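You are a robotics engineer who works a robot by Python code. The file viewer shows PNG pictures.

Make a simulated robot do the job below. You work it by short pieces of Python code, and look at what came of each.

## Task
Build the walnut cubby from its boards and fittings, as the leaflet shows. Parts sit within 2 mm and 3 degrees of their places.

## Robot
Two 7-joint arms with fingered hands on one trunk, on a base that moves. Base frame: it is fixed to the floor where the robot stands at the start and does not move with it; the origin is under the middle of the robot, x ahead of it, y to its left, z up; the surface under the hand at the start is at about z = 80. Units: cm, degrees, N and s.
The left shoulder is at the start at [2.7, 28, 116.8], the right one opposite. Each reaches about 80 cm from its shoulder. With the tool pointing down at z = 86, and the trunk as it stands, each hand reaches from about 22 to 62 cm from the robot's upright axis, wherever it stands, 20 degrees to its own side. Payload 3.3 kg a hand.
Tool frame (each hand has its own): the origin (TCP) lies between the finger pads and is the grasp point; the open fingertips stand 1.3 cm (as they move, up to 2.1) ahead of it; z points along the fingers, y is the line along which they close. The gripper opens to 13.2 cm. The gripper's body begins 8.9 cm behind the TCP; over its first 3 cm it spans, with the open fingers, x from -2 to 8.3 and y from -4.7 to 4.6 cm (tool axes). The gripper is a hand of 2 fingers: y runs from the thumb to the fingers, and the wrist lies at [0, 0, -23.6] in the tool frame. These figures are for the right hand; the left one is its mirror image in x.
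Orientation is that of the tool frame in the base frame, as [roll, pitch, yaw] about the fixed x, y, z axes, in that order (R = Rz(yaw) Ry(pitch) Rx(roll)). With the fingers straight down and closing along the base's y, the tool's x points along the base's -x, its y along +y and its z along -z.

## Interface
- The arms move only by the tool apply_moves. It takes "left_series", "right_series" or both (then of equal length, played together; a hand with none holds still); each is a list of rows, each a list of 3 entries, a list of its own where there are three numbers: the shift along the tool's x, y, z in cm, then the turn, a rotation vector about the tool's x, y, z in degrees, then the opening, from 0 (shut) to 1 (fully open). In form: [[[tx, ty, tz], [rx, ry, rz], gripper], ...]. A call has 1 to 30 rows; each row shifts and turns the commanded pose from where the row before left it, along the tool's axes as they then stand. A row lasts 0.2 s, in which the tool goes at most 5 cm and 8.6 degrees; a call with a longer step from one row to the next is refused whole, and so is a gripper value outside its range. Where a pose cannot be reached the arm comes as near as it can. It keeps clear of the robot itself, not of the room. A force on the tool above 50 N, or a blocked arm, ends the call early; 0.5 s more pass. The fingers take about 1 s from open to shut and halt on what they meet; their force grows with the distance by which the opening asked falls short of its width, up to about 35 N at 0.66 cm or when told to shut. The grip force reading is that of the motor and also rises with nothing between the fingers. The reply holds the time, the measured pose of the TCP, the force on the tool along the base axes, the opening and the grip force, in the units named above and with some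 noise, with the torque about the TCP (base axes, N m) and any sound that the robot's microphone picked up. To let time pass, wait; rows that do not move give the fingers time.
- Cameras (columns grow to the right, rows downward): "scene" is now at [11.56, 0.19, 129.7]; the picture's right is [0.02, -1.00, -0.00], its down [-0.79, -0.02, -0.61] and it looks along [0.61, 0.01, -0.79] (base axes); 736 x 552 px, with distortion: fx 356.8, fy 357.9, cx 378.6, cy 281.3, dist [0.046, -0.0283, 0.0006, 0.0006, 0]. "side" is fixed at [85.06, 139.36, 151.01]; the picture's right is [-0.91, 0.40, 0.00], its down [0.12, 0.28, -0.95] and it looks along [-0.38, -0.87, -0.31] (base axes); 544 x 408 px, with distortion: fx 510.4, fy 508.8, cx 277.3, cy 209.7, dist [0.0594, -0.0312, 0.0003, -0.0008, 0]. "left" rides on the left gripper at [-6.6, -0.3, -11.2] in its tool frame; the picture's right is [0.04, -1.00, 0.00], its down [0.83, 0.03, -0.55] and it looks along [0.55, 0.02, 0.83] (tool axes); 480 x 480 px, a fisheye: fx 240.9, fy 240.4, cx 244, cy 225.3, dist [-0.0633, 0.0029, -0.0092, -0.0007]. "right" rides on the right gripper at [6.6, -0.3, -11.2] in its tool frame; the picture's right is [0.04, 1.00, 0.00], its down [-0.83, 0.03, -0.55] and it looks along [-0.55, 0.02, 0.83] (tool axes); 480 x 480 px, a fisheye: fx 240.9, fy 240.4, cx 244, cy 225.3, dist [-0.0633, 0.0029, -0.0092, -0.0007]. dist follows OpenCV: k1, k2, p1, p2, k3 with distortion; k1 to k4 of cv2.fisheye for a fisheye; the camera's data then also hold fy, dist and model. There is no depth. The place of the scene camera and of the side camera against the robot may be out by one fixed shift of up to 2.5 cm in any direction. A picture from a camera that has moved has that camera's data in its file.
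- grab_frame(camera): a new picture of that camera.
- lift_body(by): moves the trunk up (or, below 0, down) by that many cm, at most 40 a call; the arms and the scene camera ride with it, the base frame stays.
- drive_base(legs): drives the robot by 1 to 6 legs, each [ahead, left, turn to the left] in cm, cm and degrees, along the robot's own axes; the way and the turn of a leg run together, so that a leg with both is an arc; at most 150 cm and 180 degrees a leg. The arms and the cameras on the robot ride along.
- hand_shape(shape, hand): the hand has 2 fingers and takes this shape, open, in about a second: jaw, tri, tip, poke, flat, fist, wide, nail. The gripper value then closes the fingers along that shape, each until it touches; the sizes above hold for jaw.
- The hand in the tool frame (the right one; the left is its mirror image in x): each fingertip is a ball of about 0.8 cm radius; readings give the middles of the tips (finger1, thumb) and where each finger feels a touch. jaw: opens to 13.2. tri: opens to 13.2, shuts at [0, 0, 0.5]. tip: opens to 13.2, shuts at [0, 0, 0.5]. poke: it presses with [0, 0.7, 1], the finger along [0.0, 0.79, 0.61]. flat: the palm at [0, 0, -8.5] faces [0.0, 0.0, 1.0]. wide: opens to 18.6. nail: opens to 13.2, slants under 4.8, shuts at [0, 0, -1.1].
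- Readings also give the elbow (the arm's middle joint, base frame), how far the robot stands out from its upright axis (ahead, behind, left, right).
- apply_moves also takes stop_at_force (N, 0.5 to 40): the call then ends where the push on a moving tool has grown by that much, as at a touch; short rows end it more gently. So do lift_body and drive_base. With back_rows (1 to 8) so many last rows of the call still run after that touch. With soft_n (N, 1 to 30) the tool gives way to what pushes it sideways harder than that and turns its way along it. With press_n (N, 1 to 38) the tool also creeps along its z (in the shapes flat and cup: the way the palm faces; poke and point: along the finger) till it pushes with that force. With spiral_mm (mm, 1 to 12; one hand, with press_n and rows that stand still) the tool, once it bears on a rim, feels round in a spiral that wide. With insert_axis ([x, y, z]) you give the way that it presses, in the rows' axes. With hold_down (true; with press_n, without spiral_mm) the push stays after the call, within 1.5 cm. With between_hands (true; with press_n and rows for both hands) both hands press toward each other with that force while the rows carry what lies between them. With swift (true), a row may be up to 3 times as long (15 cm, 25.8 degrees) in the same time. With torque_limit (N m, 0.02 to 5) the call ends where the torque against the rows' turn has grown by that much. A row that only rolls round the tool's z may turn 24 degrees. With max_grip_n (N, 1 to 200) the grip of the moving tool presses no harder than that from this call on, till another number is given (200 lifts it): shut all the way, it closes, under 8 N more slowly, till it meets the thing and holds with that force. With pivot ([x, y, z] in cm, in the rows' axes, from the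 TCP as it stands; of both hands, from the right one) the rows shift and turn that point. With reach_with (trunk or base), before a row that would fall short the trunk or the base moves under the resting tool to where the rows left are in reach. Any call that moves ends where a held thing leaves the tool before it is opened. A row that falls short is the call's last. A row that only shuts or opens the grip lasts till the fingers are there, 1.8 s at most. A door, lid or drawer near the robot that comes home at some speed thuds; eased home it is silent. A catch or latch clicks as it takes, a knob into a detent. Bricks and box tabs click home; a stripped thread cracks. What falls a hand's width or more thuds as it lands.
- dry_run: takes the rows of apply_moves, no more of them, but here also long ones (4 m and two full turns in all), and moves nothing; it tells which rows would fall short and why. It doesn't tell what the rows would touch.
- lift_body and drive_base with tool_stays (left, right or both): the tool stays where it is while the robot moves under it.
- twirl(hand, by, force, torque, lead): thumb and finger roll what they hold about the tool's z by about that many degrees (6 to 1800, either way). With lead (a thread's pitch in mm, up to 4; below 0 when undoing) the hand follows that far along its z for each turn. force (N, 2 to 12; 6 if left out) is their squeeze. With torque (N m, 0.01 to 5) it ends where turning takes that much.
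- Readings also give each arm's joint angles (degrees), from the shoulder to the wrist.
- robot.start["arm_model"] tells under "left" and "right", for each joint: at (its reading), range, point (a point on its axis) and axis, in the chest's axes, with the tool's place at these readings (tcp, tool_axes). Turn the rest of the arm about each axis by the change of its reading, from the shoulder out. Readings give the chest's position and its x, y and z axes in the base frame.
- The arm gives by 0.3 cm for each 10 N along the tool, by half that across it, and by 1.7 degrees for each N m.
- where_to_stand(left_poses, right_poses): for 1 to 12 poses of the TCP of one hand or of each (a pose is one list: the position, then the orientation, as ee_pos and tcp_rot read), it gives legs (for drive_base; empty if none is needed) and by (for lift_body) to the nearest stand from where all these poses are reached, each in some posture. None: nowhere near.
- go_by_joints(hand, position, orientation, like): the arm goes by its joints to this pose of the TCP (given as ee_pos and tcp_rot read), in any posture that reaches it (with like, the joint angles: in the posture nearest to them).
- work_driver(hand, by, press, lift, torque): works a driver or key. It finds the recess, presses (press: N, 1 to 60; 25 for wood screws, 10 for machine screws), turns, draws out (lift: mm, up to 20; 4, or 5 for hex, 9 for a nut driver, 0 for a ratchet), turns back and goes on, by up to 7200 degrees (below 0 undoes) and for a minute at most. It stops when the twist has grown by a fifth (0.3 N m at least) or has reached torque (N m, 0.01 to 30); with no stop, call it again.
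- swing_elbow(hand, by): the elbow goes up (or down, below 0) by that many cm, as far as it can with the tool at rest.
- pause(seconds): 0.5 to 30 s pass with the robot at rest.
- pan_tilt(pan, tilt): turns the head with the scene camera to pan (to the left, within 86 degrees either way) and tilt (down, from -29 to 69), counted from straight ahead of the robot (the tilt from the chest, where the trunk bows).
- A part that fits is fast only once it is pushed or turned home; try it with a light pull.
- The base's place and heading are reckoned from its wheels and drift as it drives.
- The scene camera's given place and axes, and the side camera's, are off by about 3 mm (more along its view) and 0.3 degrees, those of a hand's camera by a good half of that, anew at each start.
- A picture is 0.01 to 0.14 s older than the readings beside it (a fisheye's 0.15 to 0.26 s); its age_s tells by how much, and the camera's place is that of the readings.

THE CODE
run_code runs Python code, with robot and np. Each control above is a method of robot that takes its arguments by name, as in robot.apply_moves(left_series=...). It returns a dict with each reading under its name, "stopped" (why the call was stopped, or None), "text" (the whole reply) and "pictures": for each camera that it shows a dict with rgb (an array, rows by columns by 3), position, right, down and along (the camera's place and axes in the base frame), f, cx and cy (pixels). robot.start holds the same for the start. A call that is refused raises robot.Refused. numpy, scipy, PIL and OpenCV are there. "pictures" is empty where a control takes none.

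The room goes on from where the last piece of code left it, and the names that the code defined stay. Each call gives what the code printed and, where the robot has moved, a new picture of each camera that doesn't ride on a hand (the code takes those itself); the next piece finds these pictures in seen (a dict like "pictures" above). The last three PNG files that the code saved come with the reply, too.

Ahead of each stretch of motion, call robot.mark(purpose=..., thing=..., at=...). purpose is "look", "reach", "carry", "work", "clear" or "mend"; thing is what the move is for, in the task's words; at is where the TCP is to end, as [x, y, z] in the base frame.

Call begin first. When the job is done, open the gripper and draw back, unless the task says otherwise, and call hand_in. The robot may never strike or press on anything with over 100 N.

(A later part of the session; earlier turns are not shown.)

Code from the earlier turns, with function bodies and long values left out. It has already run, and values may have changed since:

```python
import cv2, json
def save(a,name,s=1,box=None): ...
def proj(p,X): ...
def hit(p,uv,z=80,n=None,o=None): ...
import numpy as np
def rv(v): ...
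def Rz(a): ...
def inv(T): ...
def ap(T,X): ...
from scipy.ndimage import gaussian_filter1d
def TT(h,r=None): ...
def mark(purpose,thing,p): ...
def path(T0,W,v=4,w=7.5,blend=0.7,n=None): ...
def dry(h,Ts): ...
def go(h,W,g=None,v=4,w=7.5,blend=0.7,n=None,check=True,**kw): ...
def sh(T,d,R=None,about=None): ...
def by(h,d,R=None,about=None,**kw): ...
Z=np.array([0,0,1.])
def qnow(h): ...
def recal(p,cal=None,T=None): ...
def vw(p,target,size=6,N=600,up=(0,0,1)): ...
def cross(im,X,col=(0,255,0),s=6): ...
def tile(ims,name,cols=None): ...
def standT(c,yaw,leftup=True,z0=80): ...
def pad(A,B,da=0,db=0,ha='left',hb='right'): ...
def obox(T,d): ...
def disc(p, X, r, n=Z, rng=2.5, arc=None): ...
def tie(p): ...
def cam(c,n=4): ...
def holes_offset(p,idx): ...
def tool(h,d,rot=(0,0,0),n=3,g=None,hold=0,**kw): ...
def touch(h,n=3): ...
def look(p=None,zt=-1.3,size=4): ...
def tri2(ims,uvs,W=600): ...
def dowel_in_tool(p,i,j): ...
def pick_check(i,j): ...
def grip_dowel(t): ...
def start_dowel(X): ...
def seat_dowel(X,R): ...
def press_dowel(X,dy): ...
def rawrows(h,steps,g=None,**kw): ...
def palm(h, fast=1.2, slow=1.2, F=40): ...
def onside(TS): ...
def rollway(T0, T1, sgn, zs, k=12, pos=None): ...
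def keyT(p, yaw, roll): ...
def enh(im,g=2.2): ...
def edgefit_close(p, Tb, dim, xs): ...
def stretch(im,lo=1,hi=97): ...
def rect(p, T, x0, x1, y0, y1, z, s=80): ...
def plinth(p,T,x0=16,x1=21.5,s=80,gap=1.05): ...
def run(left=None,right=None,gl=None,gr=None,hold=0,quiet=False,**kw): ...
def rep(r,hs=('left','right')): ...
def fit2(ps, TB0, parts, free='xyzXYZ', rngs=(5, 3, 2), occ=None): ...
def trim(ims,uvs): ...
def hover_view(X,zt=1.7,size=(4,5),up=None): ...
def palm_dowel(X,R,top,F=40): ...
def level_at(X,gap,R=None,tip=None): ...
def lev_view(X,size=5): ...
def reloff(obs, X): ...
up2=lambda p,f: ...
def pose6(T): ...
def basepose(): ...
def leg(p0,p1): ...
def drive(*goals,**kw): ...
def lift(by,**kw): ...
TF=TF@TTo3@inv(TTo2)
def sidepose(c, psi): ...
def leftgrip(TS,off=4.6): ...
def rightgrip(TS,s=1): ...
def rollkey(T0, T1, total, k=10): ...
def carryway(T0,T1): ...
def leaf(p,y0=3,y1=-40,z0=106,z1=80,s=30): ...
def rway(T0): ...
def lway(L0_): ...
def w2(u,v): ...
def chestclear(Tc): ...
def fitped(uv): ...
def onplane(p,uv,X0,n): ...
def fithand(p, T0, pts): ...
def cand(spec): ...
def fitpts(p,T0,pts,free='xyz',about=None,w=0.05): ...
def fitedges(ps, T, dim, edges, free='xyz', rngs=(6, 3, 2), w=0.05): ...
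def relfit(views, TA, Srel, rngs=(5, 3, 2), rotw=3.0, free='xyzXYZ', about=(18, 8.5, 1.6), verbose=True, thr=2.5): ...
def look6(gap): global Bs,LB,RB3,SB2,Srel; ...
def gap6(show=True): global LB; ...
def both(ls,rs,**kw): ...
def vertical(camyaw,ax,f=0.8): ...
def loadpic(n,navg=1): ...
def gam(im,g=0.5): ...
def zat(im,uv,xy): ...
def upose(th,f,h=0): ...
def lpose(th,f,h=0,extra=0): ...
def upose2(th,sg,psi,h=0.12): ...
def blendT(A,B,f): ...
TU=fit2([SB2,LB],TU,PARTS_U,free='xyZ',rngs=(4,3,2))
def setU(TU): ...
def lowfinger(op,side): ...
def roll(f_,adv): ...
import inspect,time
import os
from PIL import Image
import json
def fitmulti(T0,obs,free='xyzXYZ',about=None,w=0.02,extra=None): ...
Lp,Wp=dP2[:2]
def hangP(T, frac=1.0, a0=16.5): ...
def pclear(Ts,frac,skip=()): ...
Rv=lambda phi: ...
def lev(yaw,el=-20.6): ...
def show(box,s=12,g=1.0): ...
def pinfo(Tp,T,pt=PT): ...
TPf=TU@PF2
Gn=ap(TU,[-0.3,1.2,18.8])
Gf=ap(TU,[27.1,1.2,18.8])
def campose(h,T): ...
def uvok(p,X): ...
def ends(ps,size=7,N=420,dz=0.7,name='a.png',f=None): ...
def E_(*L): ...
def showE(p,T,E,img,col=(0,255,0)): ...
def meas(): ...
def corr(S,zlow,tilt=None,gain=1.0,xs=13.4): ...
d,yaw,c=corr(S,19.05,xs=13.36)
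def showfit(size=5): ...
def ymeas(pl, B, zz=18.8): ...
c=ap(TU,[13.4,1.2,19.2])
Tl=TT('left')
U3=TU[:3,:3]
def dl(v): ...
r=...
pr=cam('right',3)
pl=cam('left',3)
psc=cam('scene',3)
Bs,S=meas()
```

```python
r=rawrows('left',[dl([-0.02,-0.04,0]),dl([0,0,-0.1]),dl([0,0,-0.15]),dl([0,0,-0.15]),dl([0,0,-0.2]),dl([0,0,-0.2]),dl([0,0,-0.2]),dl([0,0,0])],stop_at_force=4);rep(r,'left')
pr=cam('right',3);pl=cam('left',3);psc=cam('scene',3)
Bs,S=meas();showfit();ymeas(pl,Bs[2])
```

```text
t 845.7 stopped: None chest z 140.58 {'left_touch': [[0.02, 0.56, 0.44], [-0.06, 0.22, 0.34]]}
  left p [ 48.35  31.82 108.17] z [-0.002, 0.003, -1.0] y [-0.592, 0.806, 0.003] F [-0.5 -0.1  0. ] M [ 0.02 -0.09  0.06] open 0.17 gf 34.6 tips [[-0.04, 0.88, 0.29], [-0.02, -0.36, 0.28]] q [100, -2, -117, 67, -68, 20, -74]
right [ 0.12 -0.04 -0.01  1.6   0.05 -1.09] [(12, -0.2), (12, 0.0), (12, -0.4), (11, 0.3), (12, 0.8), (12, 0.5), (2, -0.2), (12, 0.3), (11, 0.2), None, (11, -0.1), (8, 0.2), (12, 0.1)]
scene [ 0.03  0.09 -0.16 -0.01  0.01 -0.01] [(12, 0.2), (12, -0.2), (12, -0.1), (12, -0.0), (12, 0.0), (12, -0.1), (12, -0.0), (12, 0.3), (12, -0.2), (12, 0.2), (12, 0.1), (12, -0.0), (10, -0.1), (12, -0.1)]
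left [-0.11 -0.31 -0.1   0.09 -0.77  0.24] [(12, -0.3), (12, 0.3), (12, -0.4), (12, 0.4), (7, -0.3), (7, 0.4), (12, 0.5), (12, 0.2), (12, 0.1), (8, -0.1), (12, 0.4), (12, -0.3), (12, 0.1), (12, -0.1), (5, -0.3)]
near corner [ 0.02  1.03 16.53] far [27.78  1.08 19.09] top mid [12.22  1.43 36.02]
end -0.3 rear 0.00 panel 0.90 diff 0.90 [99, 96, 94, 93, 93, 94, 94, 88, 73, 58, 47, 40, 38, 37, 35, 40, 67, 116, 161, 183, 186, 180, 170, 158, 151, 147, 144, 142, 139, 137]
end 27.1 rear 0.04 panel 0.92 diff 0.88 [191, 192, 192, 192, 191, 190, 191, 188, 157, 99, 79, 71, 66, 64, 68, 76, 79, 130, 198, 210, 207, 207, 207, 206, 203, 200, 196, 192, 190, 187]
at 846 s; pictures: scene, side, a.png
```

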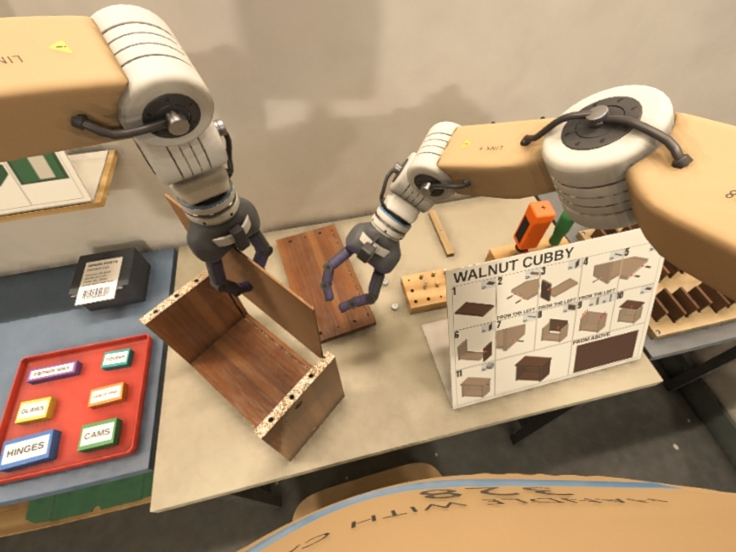

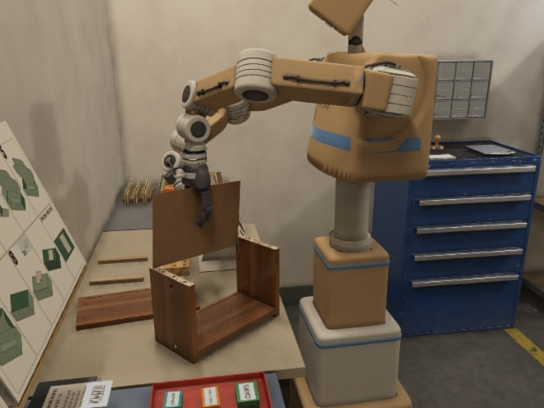

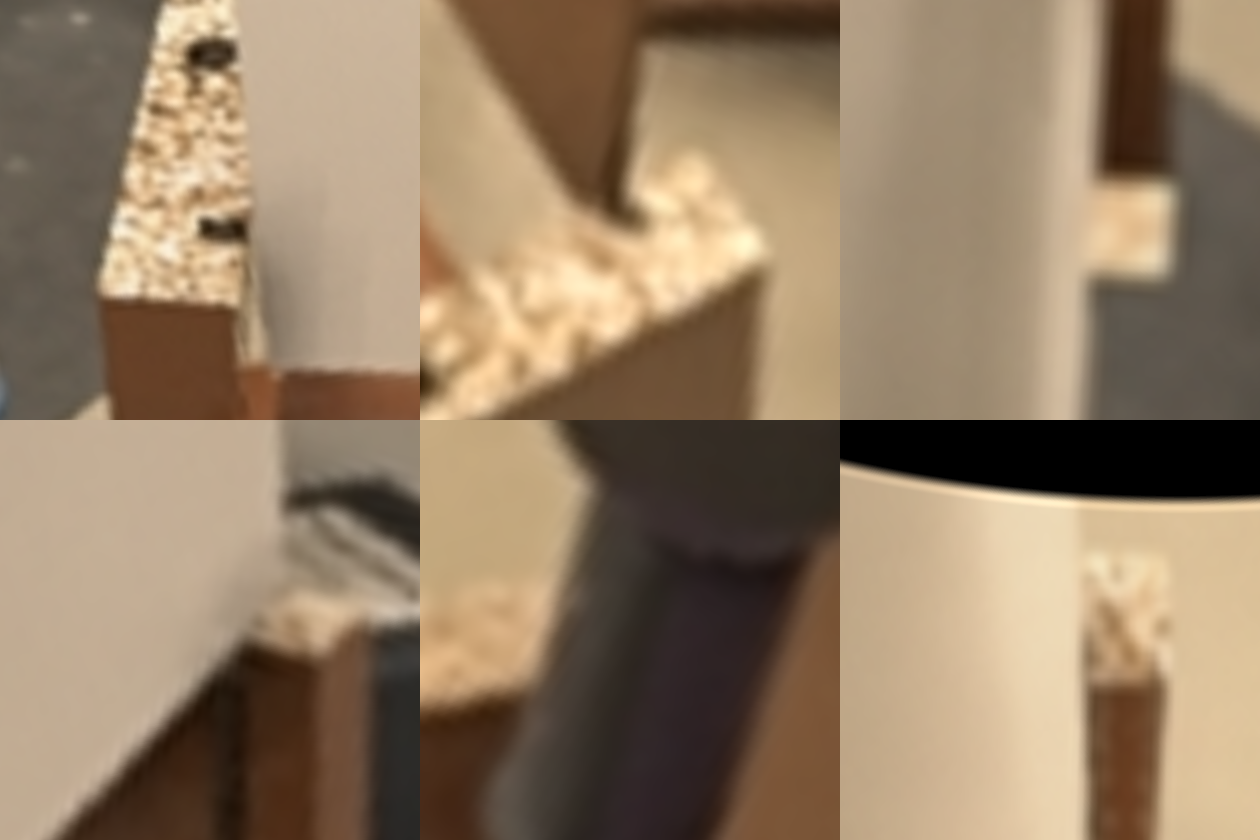

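```python
mark("mend","back panel",TT('left')[:3,3])
Tl=TT('left');c=ap(TU,[27.78,1.08,18.8])
W=[sh(Tl,U3@[0,0.03,0.2]),sh(Tl,U3@[-0.52,0.06,0.22],rv(3.0*U3[:,1]),c)]
r=go('left',W,n=6,hold=1,check=False,stop_at_force=5)
pr=cam('right',3);pl=cam('left',3);psc=cam('scene',3)
PinL=inv(Tl)@TU@S
Bs,S=meas();showfit();ymeas(pl,Bs[2])
```

```text
t 847.5 stopped: None chest z 140.57 {'left_touch': [[0.0, 0.41, 0.36], [0.03, 0.2, 0.33]]}
  left p [ 48.23  31.7  109.21] z [-0.04, -0.025, -0.999] y [-0.586, 0.81, 0.003] F [ 0.3  0.3 -0.9] M [-0.01 -0.01 -0.01] open 0.19 gf 34.9 tips [[-0.04, 0.88, 0.29], [-0.02, -0.36, 0.28]] q [101, -1, -117, 65, -69, 24, -76]
right [-0.04  0.   -0.42  1.34 -0.   -1.75] [(12, 0.3), (12, -0.0), (12, -0.1), (10, 1.1), (7, 1.7), (11, 0.8), (1, 1.6), (12, 0.4), (12, -0.0), (4, 0.2), (12, -0.1), (10, 0.1), (12, 0.1)]
scene [ 0.03  0.09 -0.19 -0.02 -0.03  0.  ] [(12, 0.2), (12, -0.2), (12, -0.0), (12, 0.0), (12, 0.1), (12, -0.0), (12, -0.0), (12, 0.2), (12, -0.3), (12, 0.2), (12, 0.1), (12, 0.3), (12, -0.1), (12, -0.1)]
left [-0.08 -0.31 -0.05  0.21 -0.63  0.28] [(12, -0.1), (12, 0.3), (12, -0.6), (10, 0.4), (8, -0.5), (9, 0.3), (11, 0.8), (12, -0.1), (12, 0.1), (5, -0.3), (12, 0.0), None, (12, 0.0), (12, -0.2), (6, -0.1)]
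near corner [-0.63  1.11 18.54] far [27.24  1.03 19.46] top mid [12.7   1.43 37.28]
end -0.3 rear 0.04 panel 0.94 diff 0.90 [99, 95, 92, 91, 91, 92, 91, 88, 78, 64, 53, 47, 45, 43, 41, 37, 48, 87, 136, 169, 178, 177, 173, 163, 151, 140, 134, 133, 133, 132]
end 27.1 rear 0.06 panel 0.86 diff 0.80 [187, 188, 188, 188, 187, 187, 187, 187, 169, 117, 85, 77, 69, 67, 68, 71, 96, 162, 203, 206, 204, 204, 202, 200, 197, 194, 192, 190, 188, 186]
at 847 s; pictures: scene, side, a.png
```

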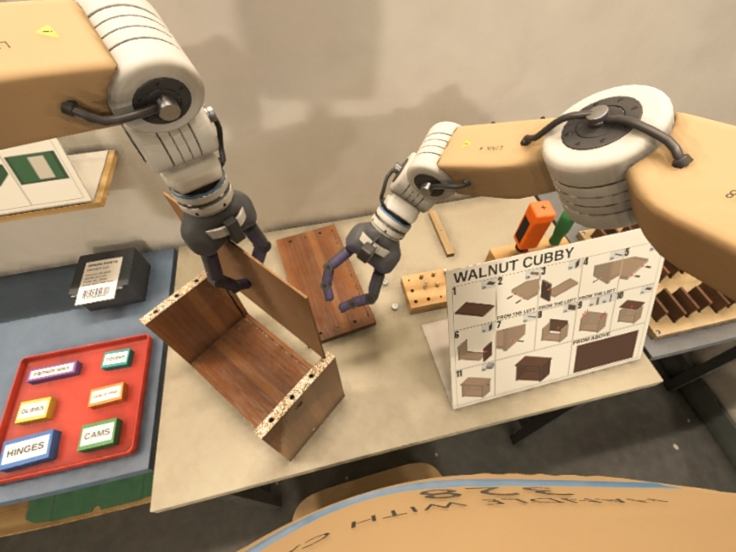

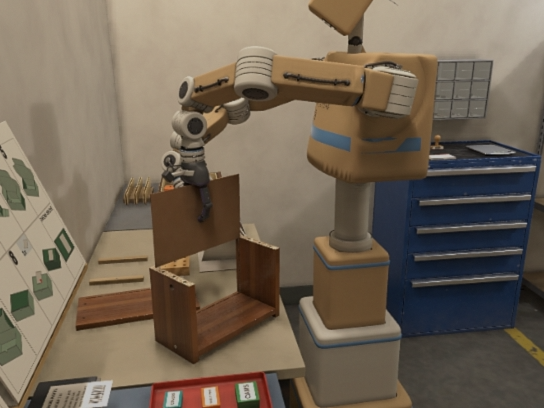

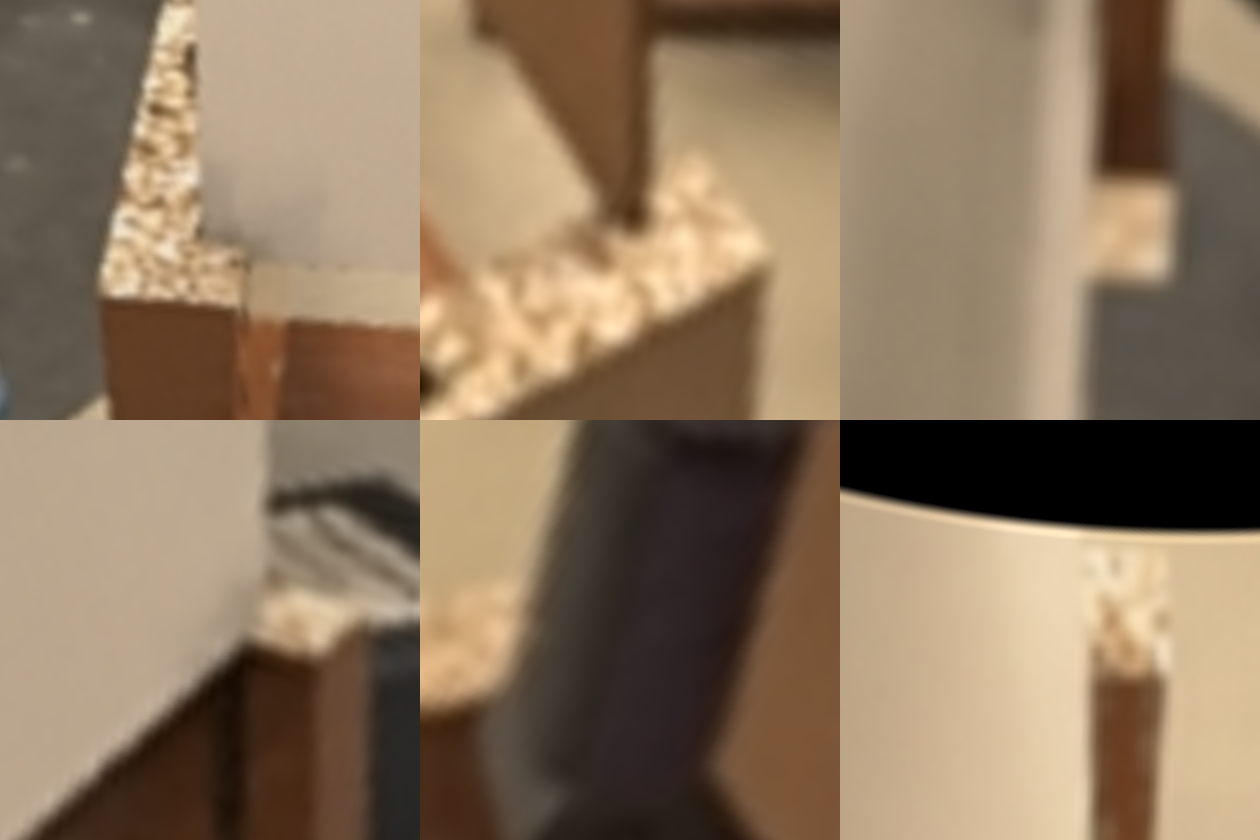

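```python
Tl=TT('left')
r=rawrows('left',[dl([0,0.06,-0.1]),dl([0,0,-0.12]),dl([0,0,0])],stop_at_force=4);rep(r,'left')
pr=cam('right',4);pl=cam('left',4);psc=cam('scene',3)
Bs,S=meas();ymeas(pl,Bs[2])
ims=[vw(pr,Gn+0.2*Z,4,500),vw(pr,Gf+0.2*Z,4,500),vw(pl,Gf+0.2*Z,4,500,up=TU[:3,0])];tile(ims,'a.png')
```

```text
t 848.6 stopped: None chest z 140.57 {'left_touch': [[-0.03, 0.51, 0.28], [-0.02, 0.18, 0.32]]}
  left p [ 48.06  31.94 108.98] z [-0.04, -0.025, -0.999] y [-0.586, 0.81, 0.003] F [ 1.1  0.3 -1.4] M [ 0.   -0.02  0.  ] open 0.19 gf 34.5 tips [[-0.04, 0.88, 0.29], [-0.02, -0.36, 0.28]] q [101, -1, -117, 65, -69, 23, -76]
right [-0.01 -0.   -0.41  1.13  0.01 -1.65] [(12, 0.3), (12, -0.0), (12, -0.0), (11, 0.9), (7, 1.5), (11, 1.1), (1, 0.2), (12, 0.3), (12, -0.0), (2, 0.5), (12, -0.1), (10, -0.0), (12, 0.0)]
scene [ 0.02  0.08 -0.17  0.02 -0.01  0.01] [(12, 0.2), (12, -0.2), (12, -0.0), (12, 0.0), (12, 0.0), (12, -0.0), (12, -0.0), (12, 0.3), (12, -0.2), (12, 0.3), (12, 0.1), (12, 0.2), (12, 0.0), (12, -0.0)]
left [-0.17 -0.17 -0.12  0.06 -0.42  0.27] [(12, -0.3), (12, 0.4), (12, -0.3), (9, 0.5), (9, -0.6), (8, 0.4), (10, 0.7), (12, -0.2), (12, 0.1), (5, -0.3), (12, 0.2), None, (12, 0.1), (12, -0.2), (5, 0.1)]
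near corner [-0.68  1.19 18.45] far [27.19  1.14 19.15] top mid [12.8   1.62 37.08]
end -0.3 rear 0.12 panel 1.06 diff 0.94 [98, 94, 92, 92, 92, 93, 93, 91, 83, 69, 53, 45, 43, 42, 41, 39, 40, 57, 95, 140, 173, 185, 184, 178, 171, 160, 149, 141, 138, 137]
end 27.1 rear 0.06 panel 0.98 diff 0.92 [190, 190, 190, 190, 189, 188, 188, 189, 174, 121, 90, 83, 74, 68, 67, 73, 76, 94, 159, 203, 208, 206, 206, 205, 203, 201, 198, 195, 193, 191]
at 849 s; pictures: scene, side, a.png
```

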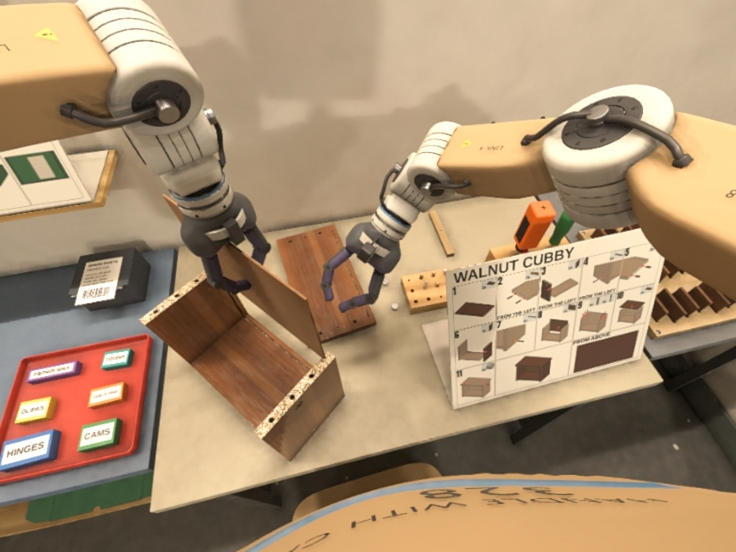

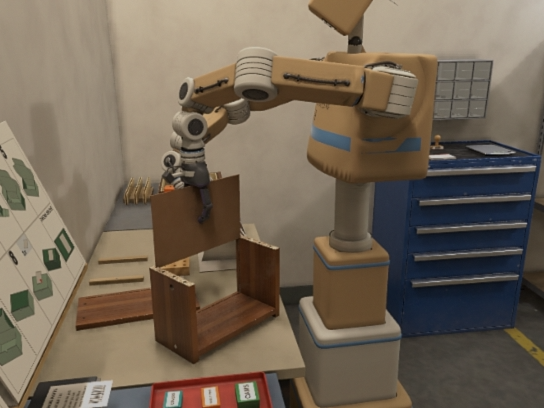

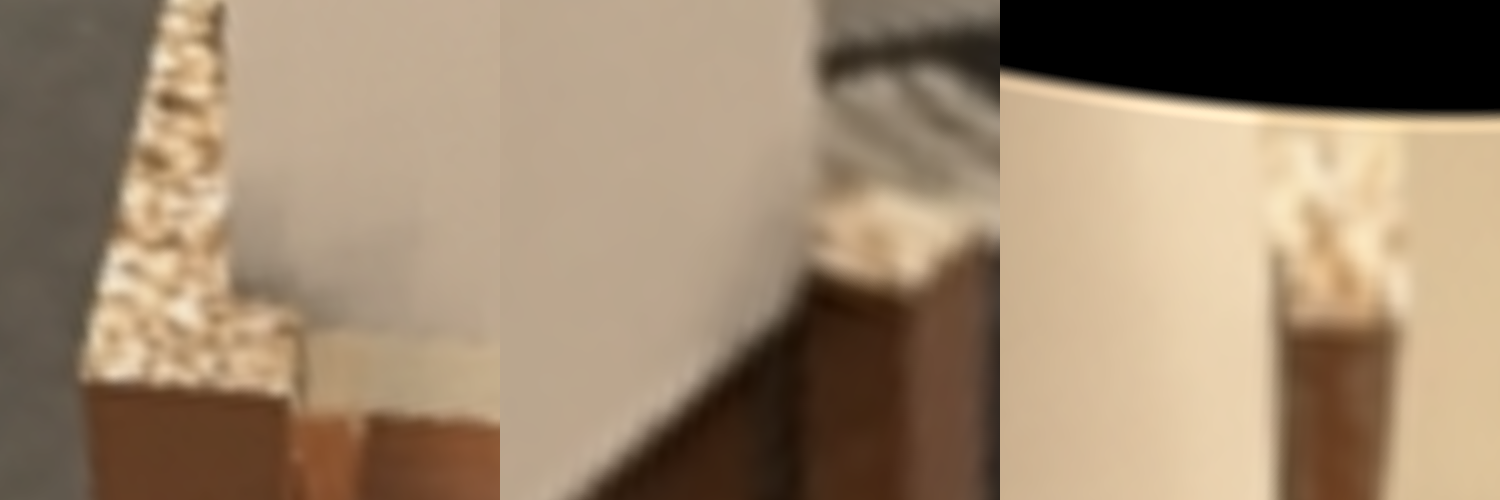

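```python
mark("carry","back panel",(TPf@inv(PinL))[:3,3])
r=rawrows('left',[dl([0,0,-0.12]),dl([0,-0.02,-0.12]),dl([0,0,-0.13]),dl([0,0,-0.13]),dl([0,0,0])],stop_at_force=4);rep(r,'left')
pr=cam('right',4);pl=cam('left',4);psc=cam('scene',3)
Bs,S=meas();ymeas(pl,Bs[2])
ims=[vw(pr,Gn+0.2*Z,4,500),vw(pr,Gf+0.2*Z,4,500),vw(pl,Gf+0.2*Z,4,500,up=TU[:3,0])];tile(ims,'a.png')
```

```text
t 849.8 stopped: None chest z 140.57 {'left_touch': [[0.03, 0.47, 0.32], [-0.02, 0.2, 0.29]]}
  left p [ 47.92  31.84 108.45] z [-0.04, -0.025, -0.999] y [-0.586, 0.81, 0.003] F [ 1.9  0.1 -1.6] M [-0.01 -0.04 -0.01] open 0.19 gf 35.3 tips [[-0.04, 0.88, 0.29], [-0.02, -0.36, 0.28]] q [100, -1, -117, 65, -68, 23, -76]
right [ 0.11 -0.05 -0.01  1.64 -0.07 -1.11] [(12, -0.1), (12, 0.0), (12, -0.6), (11, 0.3), (4, 1.9), (11, 0.5), (2, -1.4), (12, 0.2), (11, 0.2), (3, 1.3), (10, -0.5), (12, 0.1), (12, 0.2)]
scene [ 0.02  0.06 -0.15  0.06  0.05  0.01] [(12, 0.2), (12, -0.2), (12, -0.1), (12, -0.1), (12, -0.0), (12, -0.1), (12, -0.0), (12, 0.4), (12, -0.2), (12, 0.2), (12, 0.2), (12, 0.0), (12, -0.2), (12, -0.1)]
left [-0.33 -0.27 -0.16 -0.01 -0.75  0.24] [(12, -0.4), (12, 0.4), (12, -0.5), (9, 0.3), (8, -0.3), (9, 0.5), (9, 0.6), (12, -0.2), (12, 0.1), (2, -0.4), (12, 0.2), None, (12, 0.2), (12, -0.2), (3, 0.3)]
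near corner [-0.64  1.13 17.61] far [27.23  1.12 18.28] top mid [12.86  1.75 36.23]
end -0.3 rear 0.04 panel 0.96 diff 0.92 [87, 87, 87, 87, 88, 88, 88, 83, 71, 57, 47, 42, 42, 41, 39, 35, 44, 76, 119, 154, 175, 179, 177, 172, 164, 153, 142, 136, 134, 133]
end 27.1 rear 0.06 panel 0.94 diff 0.88 [184, 185, 185, 184, 184, 184, 184, 184, 161, 107, 82, 76, 70, 66, 65, 72, 75, 112, 180, 202, 201, 201, 200, 199, 198, 195, 192, 189, 187, 185]
at 850 s; pictures: scene, side, a.png
```

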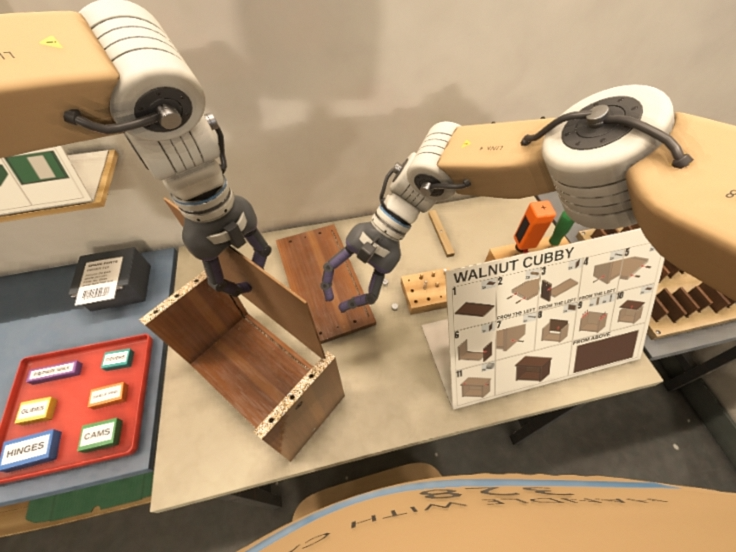

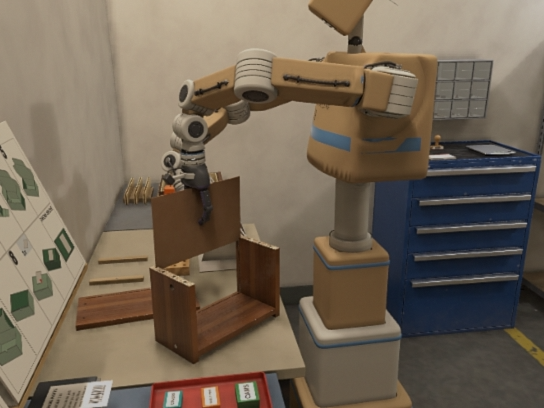

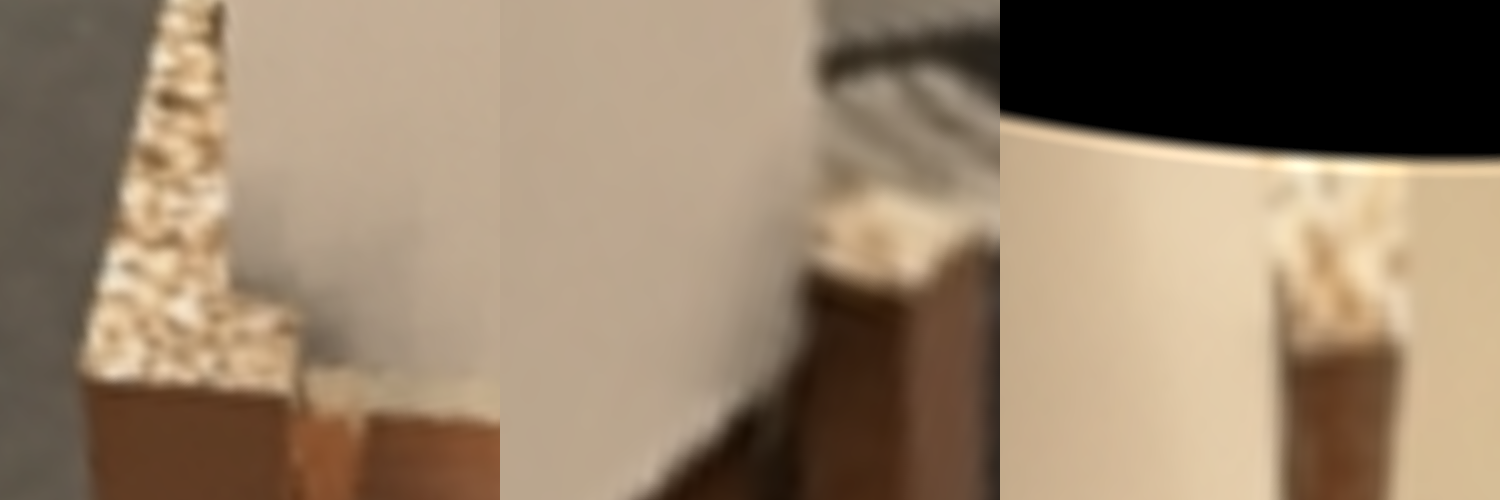

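```python
Tl=TT('left');print(ap(inv(TU),Tl[:3,3]))
T1=sh(Tl,U3@[0.28,-0.15,-2.0],rv(-1.4*U3[:,1]));T2=sh(T1,[0,0,-13.8])
Ts=path(Tl,[T1,T2],v=0.5,w=3,blend=0.5) if False else path(Tl,[T1],v=0.5,w=1)+path(T1,[T2],v=1.2)
print(len(Ts),dry('left',Ts))
r=run(left=Ts,stop_at_force=7)
pr=cam('right',3);pl=cam('left',3);psc=cam('scene',3)
tile([pl,pr],'a.png')
```

```text
[13.29  0.94 27.25]
19 every row is in reach
left fingertips at the last pose, as now bent (base frame): [[54.0, 21.8, 92.2], [54.5, 20.7, 92.3]]
t 857.7 stopped: None chest z 140.57 {'left_touch': [[-0.04, 0.46, 0.33], [0.0, 0.2, 0.33]]}
  left p [48.5  31.75 92.67] z [-0.022, -0.014, -1.0] y [-0.586, 0.81, 0.002] F [-0.7  0.1 -1.8] M [ 0.   -0.01 -0.01] open 0.19 gf 35.0 tips [[-0.01, 0.91, 0.31], [-0.02, -0.36, 0.28]] q [78, -12, -132, 38, -54, 22, -83]
at 858 s; pictures: scene, side, a.png
```

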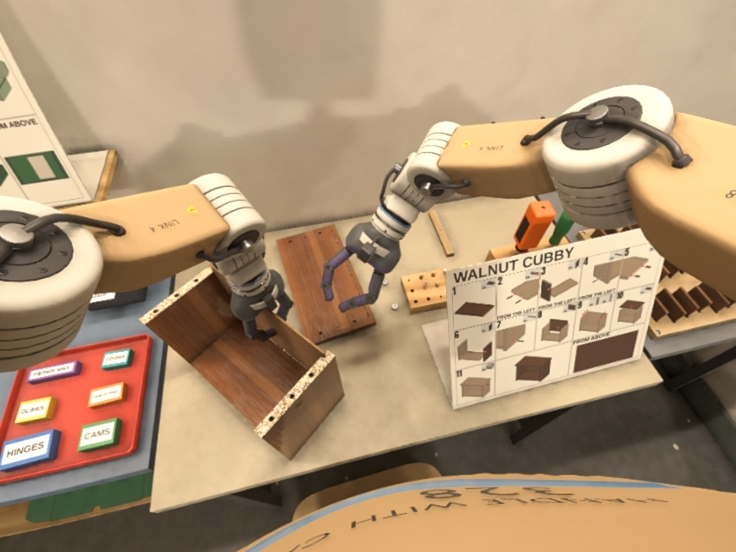

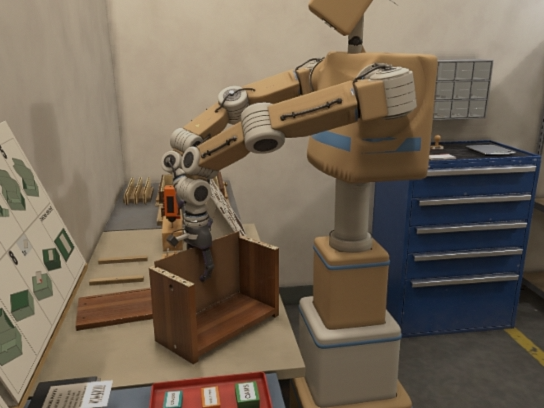

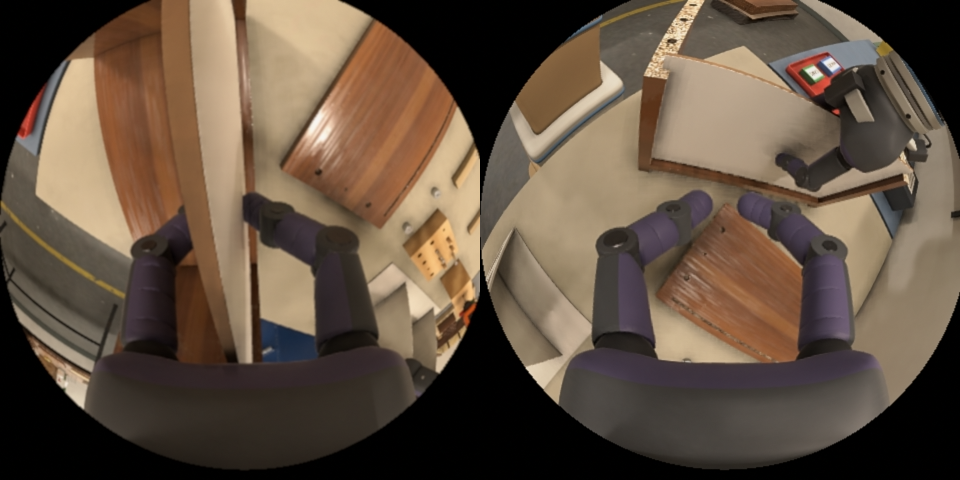

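```python
mark("work","back panel",TT('left')[:3,3]-[0,0,1.15])
Tl=TT('left');z0=Tl[2,3]
r=rawrows('left',[dl([0,0,-0.25])]*3+[dl([0,0,-0.12])]*9,stop_at_force=12);rep(r,'left');print('went',z0-TT('left')[2,3])
pr=cam('right',3);pl=cam('left',3);psc=cam('scene',3)
ims=[vw(pr,Gn+0.2*Z,4,500),vw(pr,Gf+0.2*Z,6,500),vw(pr,ap(TU,[3,1,1.6]),10,500),vw(psc,Gn+0.2*Z,6,500),vw(psc,Gf+0.2*Z,6,500),vw(psc,ap(TU,[20,1,1.6]),14,500)]
for im in ims[:2]:
    for x in (-0.55,27.35): cross(im,ap(Bs[0],[x,1.05,19.3]))
tile(ims,'a.png',3)
```

```text
t 860.6 stopped: stopped in row 12 (left hand): the force on the tool changed by as much as was asked; the commanded pose now lies on the row's line, as far along as the tool got chest z 140.68 {'left_touch': [[0.0, 0.5, 0.35], [-0.06, 0.16, 0.32]]}
  left p [48.37 31.78 91.47] z [-0.022, -0.012, -1.0] y [-0.588, 0.809, 0.003] F [0.  1.3 0.4] M [0.02 0.   0.01] open 0.23 gf 34.7 tips [[-0.01, 0.91, 0.31], [-0.02, -0.36, 0.28]] q [75, -14, -135, 32, -53, 25, -83]
went 1.2000000000000028
at 861 s; pictures: scene, side, a.png
```

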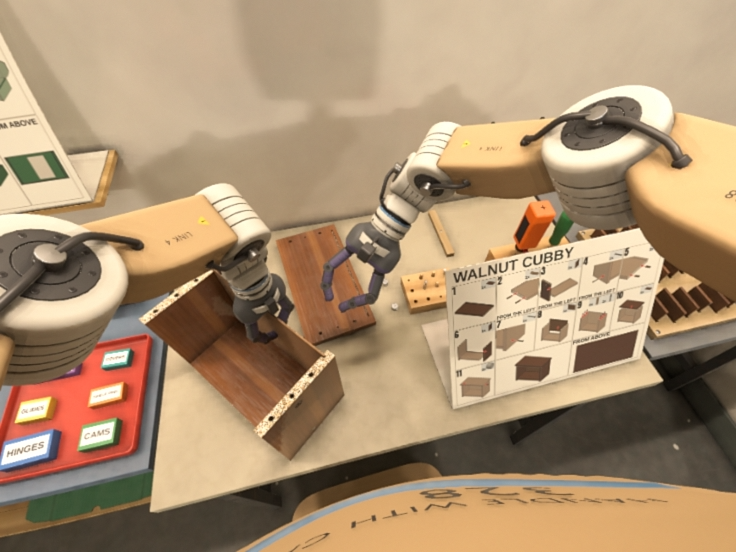

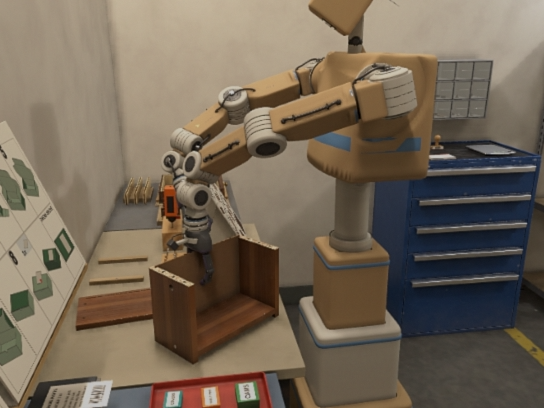

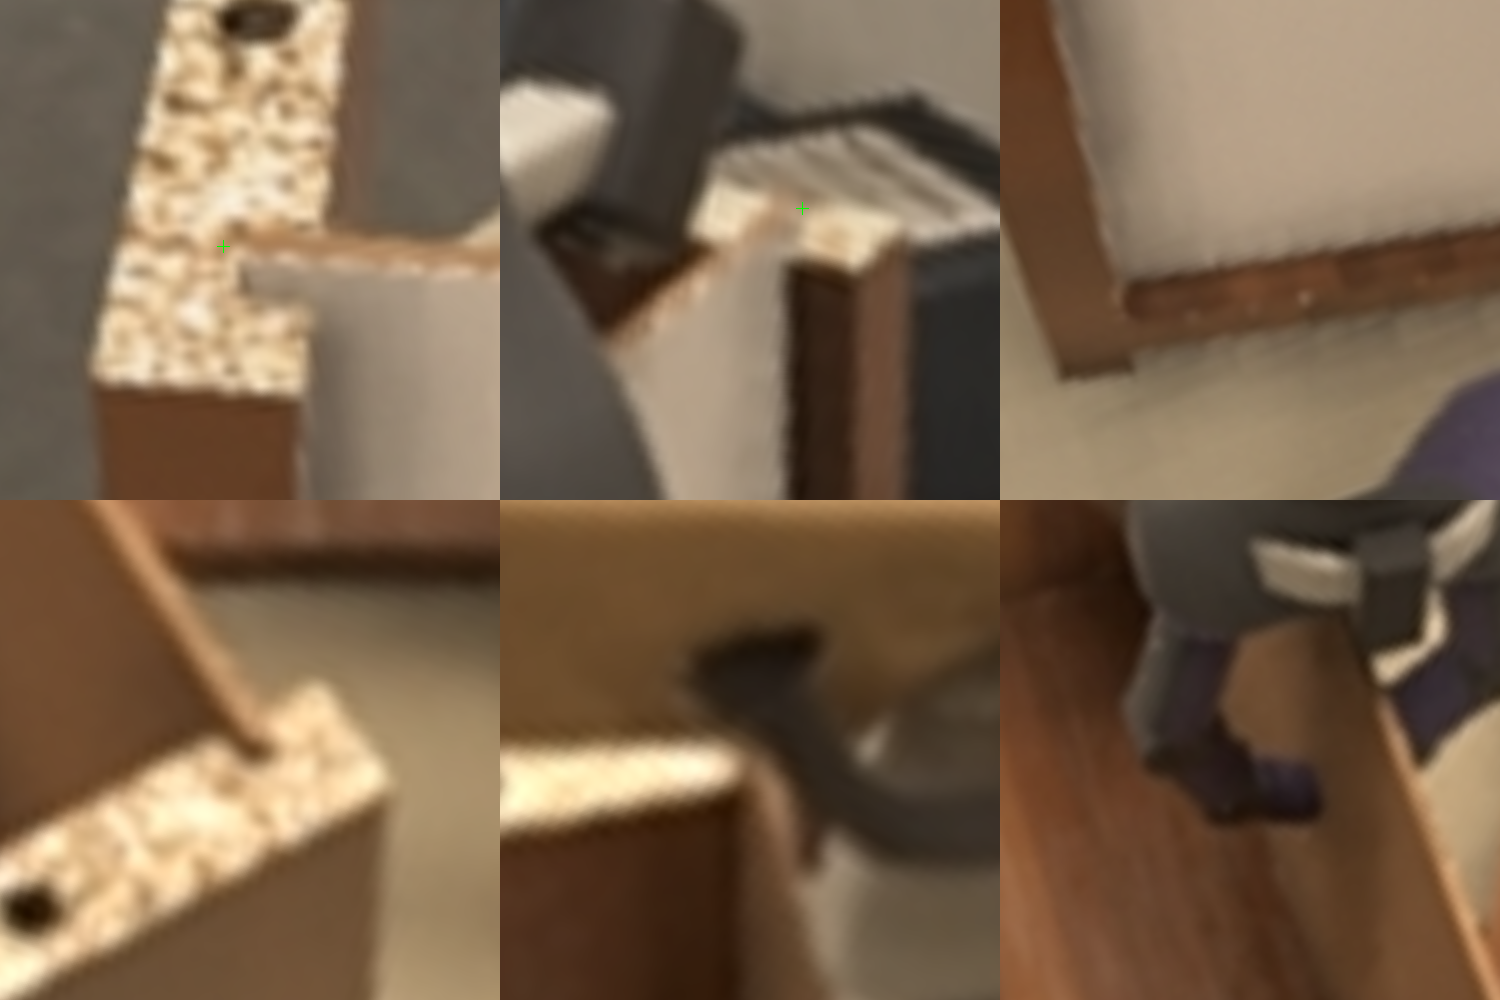

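```python
def lp(n,c):
    d=json.load(open('pics/%03d_%s.json'%(n,c)));d={k:(np.array(v) if isinstance(v,list) else v) for k,v in d.items()};d['rgb']=np.array(Image.open('pics/%03d_%s.png'%(n,c)).convert('RGB'))
    d['raw']={k:d[k].copy() for k in ('position','right','down','along')};d['name']=c;d['TF']=TF.copy();return recal(d)
names=sorted([(int(f.split('_')[0]),f.split('_')[1][:-5]) for f in os.listdir('pics') if f.endswith('.json')])
print([n for n in names if 1440<n[0]<1502])
```

```text
[(1441, 'scene'), (1442, 'scene'), (1443, 'scene'), (1444, 'scene'), (1445, 'scene'), (1446, 'scene'), (1447, 'side'), (1448, 'side'), (1449, 'side'), (1450, 'side'), (1451, 'side'), (1452, 'side'), (1453, 'side'), (1454, 'side'), (1458, 'scene'), (1458, 'side'), (1459, 'scene'), (1460, 'scene'), (1462, 'right'), (1463, 'right'), (1464, 'right'), (1466, 'right'), (1467, 'right'), (1468, 'right'), (1469, 'right'), (1470, 'scene'), (1470, 'side'), (1474, 'right'), (1475, 'right'), (1476, 'right'), (1477, 'right'), (1478, 'right'), (1479, 'right'), (1480, 'scene'), (1480, 'side'), (1486, 'right'), (1487, 'right'), (1488, 'right'), (1489, 'right'), (1490, 'right'), (1491, 'scene'), (1491, 'side'), (1496, 'scene'), (1496, 'side'), (1499, 'scene'), (1500, 'scene'), (1501, 'scene')]
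at 861 s; pictures: none, as the robot has not moved
```

```python
a=lp(1470,'side');b=lp(1736,'scene') if (1736,'scene') in names else None;c=lp(1768,'scene');p0s=lp(0,'scene')
save(a,'a.png',2);save(c,'b.png',1.6)
psd=cam('side',3);save(psd,'c.png',2)
print(robot.start['stands out'],robot.start['trunk travel left (down, up)'])
```

```text
[49.2, 28.0, 39.3, 39.2] [-45.0, 31.1]
at 861 s; pictures: a.png, b.png, c.png
```

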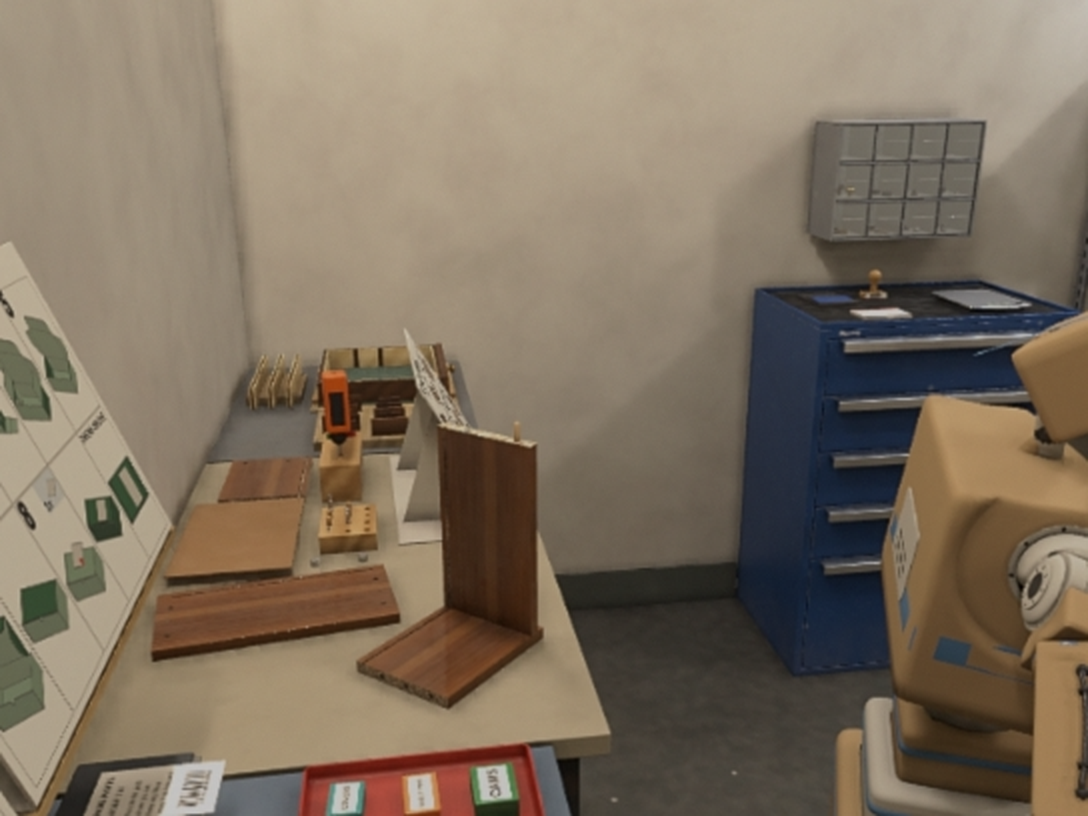

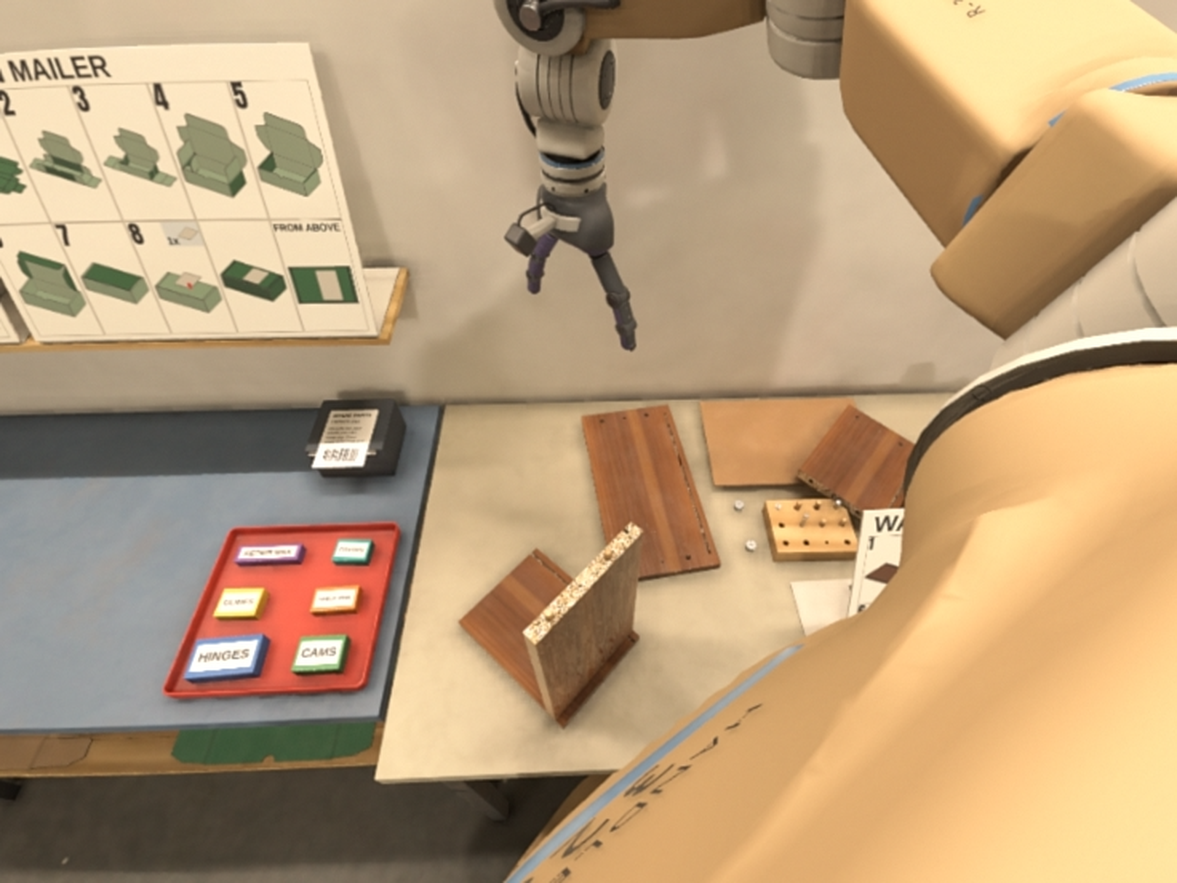

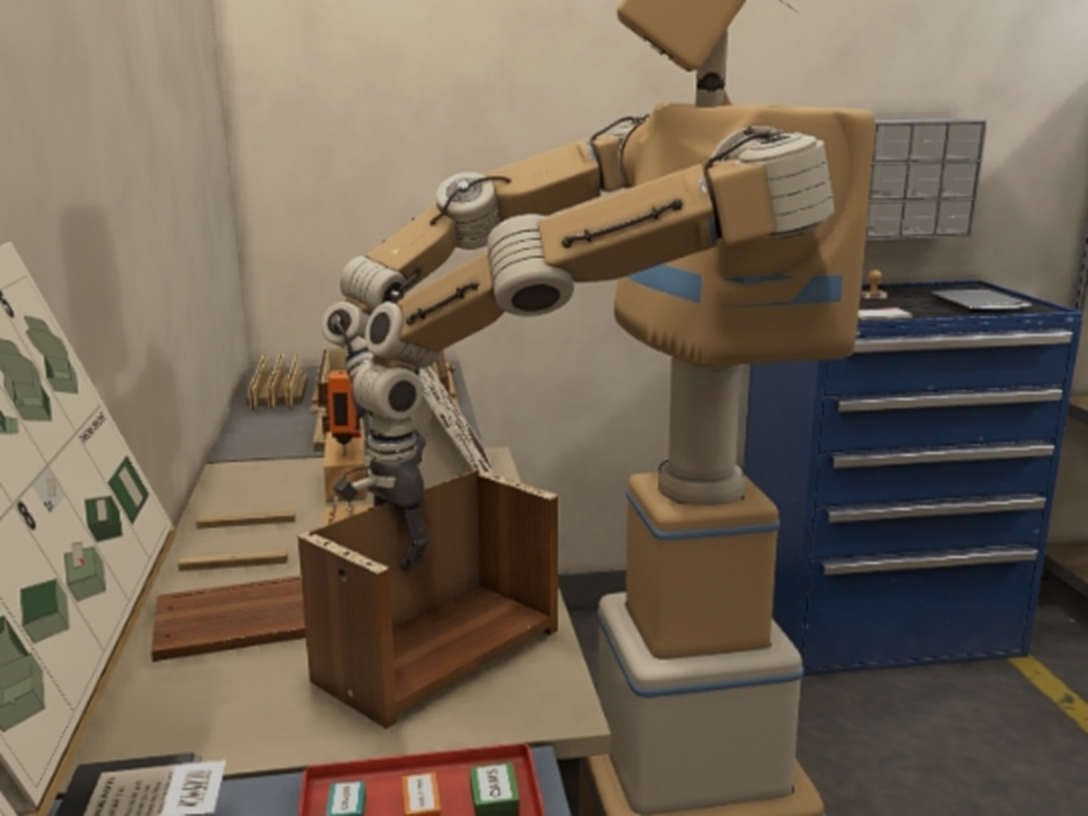

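```python
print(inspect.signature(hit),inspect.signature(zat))
s=1.6
print('trestle foot L',zat(c,(497/s,815/s),0) if True else '')
for u in [(430/1.7,757/1.7),(905/1.7,915/1.7)]: print('foot',zat(p0s,u,0))
for z in (15,20,25):
    print(z,[ap(TF,zat(p0s,(u[0]/1.7,u[1]/1.7),z)).round(0).tolist() for u in [(545,843),(765,843),(495,890),(825,890)]])
for n,u,z in [('white top FL',(632/2,680/2),None),('white top BL',(802/2,668/2),None),('white top FR',(600/2,600/2),None)]:
    print(n,[zat(psd,u,z).round(0).tolist() for z in (70,75,80)])
```

```text
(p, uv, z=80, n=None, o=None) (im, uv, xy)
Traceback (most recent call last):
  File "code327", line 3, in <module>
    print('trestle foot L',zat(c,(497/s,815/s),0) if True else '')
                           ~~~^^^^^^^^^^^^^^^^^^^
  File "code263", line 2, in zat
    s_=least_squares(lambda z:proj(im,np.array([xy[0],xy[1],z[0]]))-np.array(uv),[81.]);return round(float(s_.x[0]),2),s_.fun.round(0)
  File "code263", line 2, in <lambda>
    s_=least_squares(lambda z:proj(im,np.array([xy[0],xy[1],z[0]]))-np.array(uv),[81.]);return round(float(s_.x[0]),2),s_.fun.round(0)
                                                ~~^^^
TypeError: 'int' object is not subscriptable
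at 861 s; pictures: none, as the robot has not moved
```

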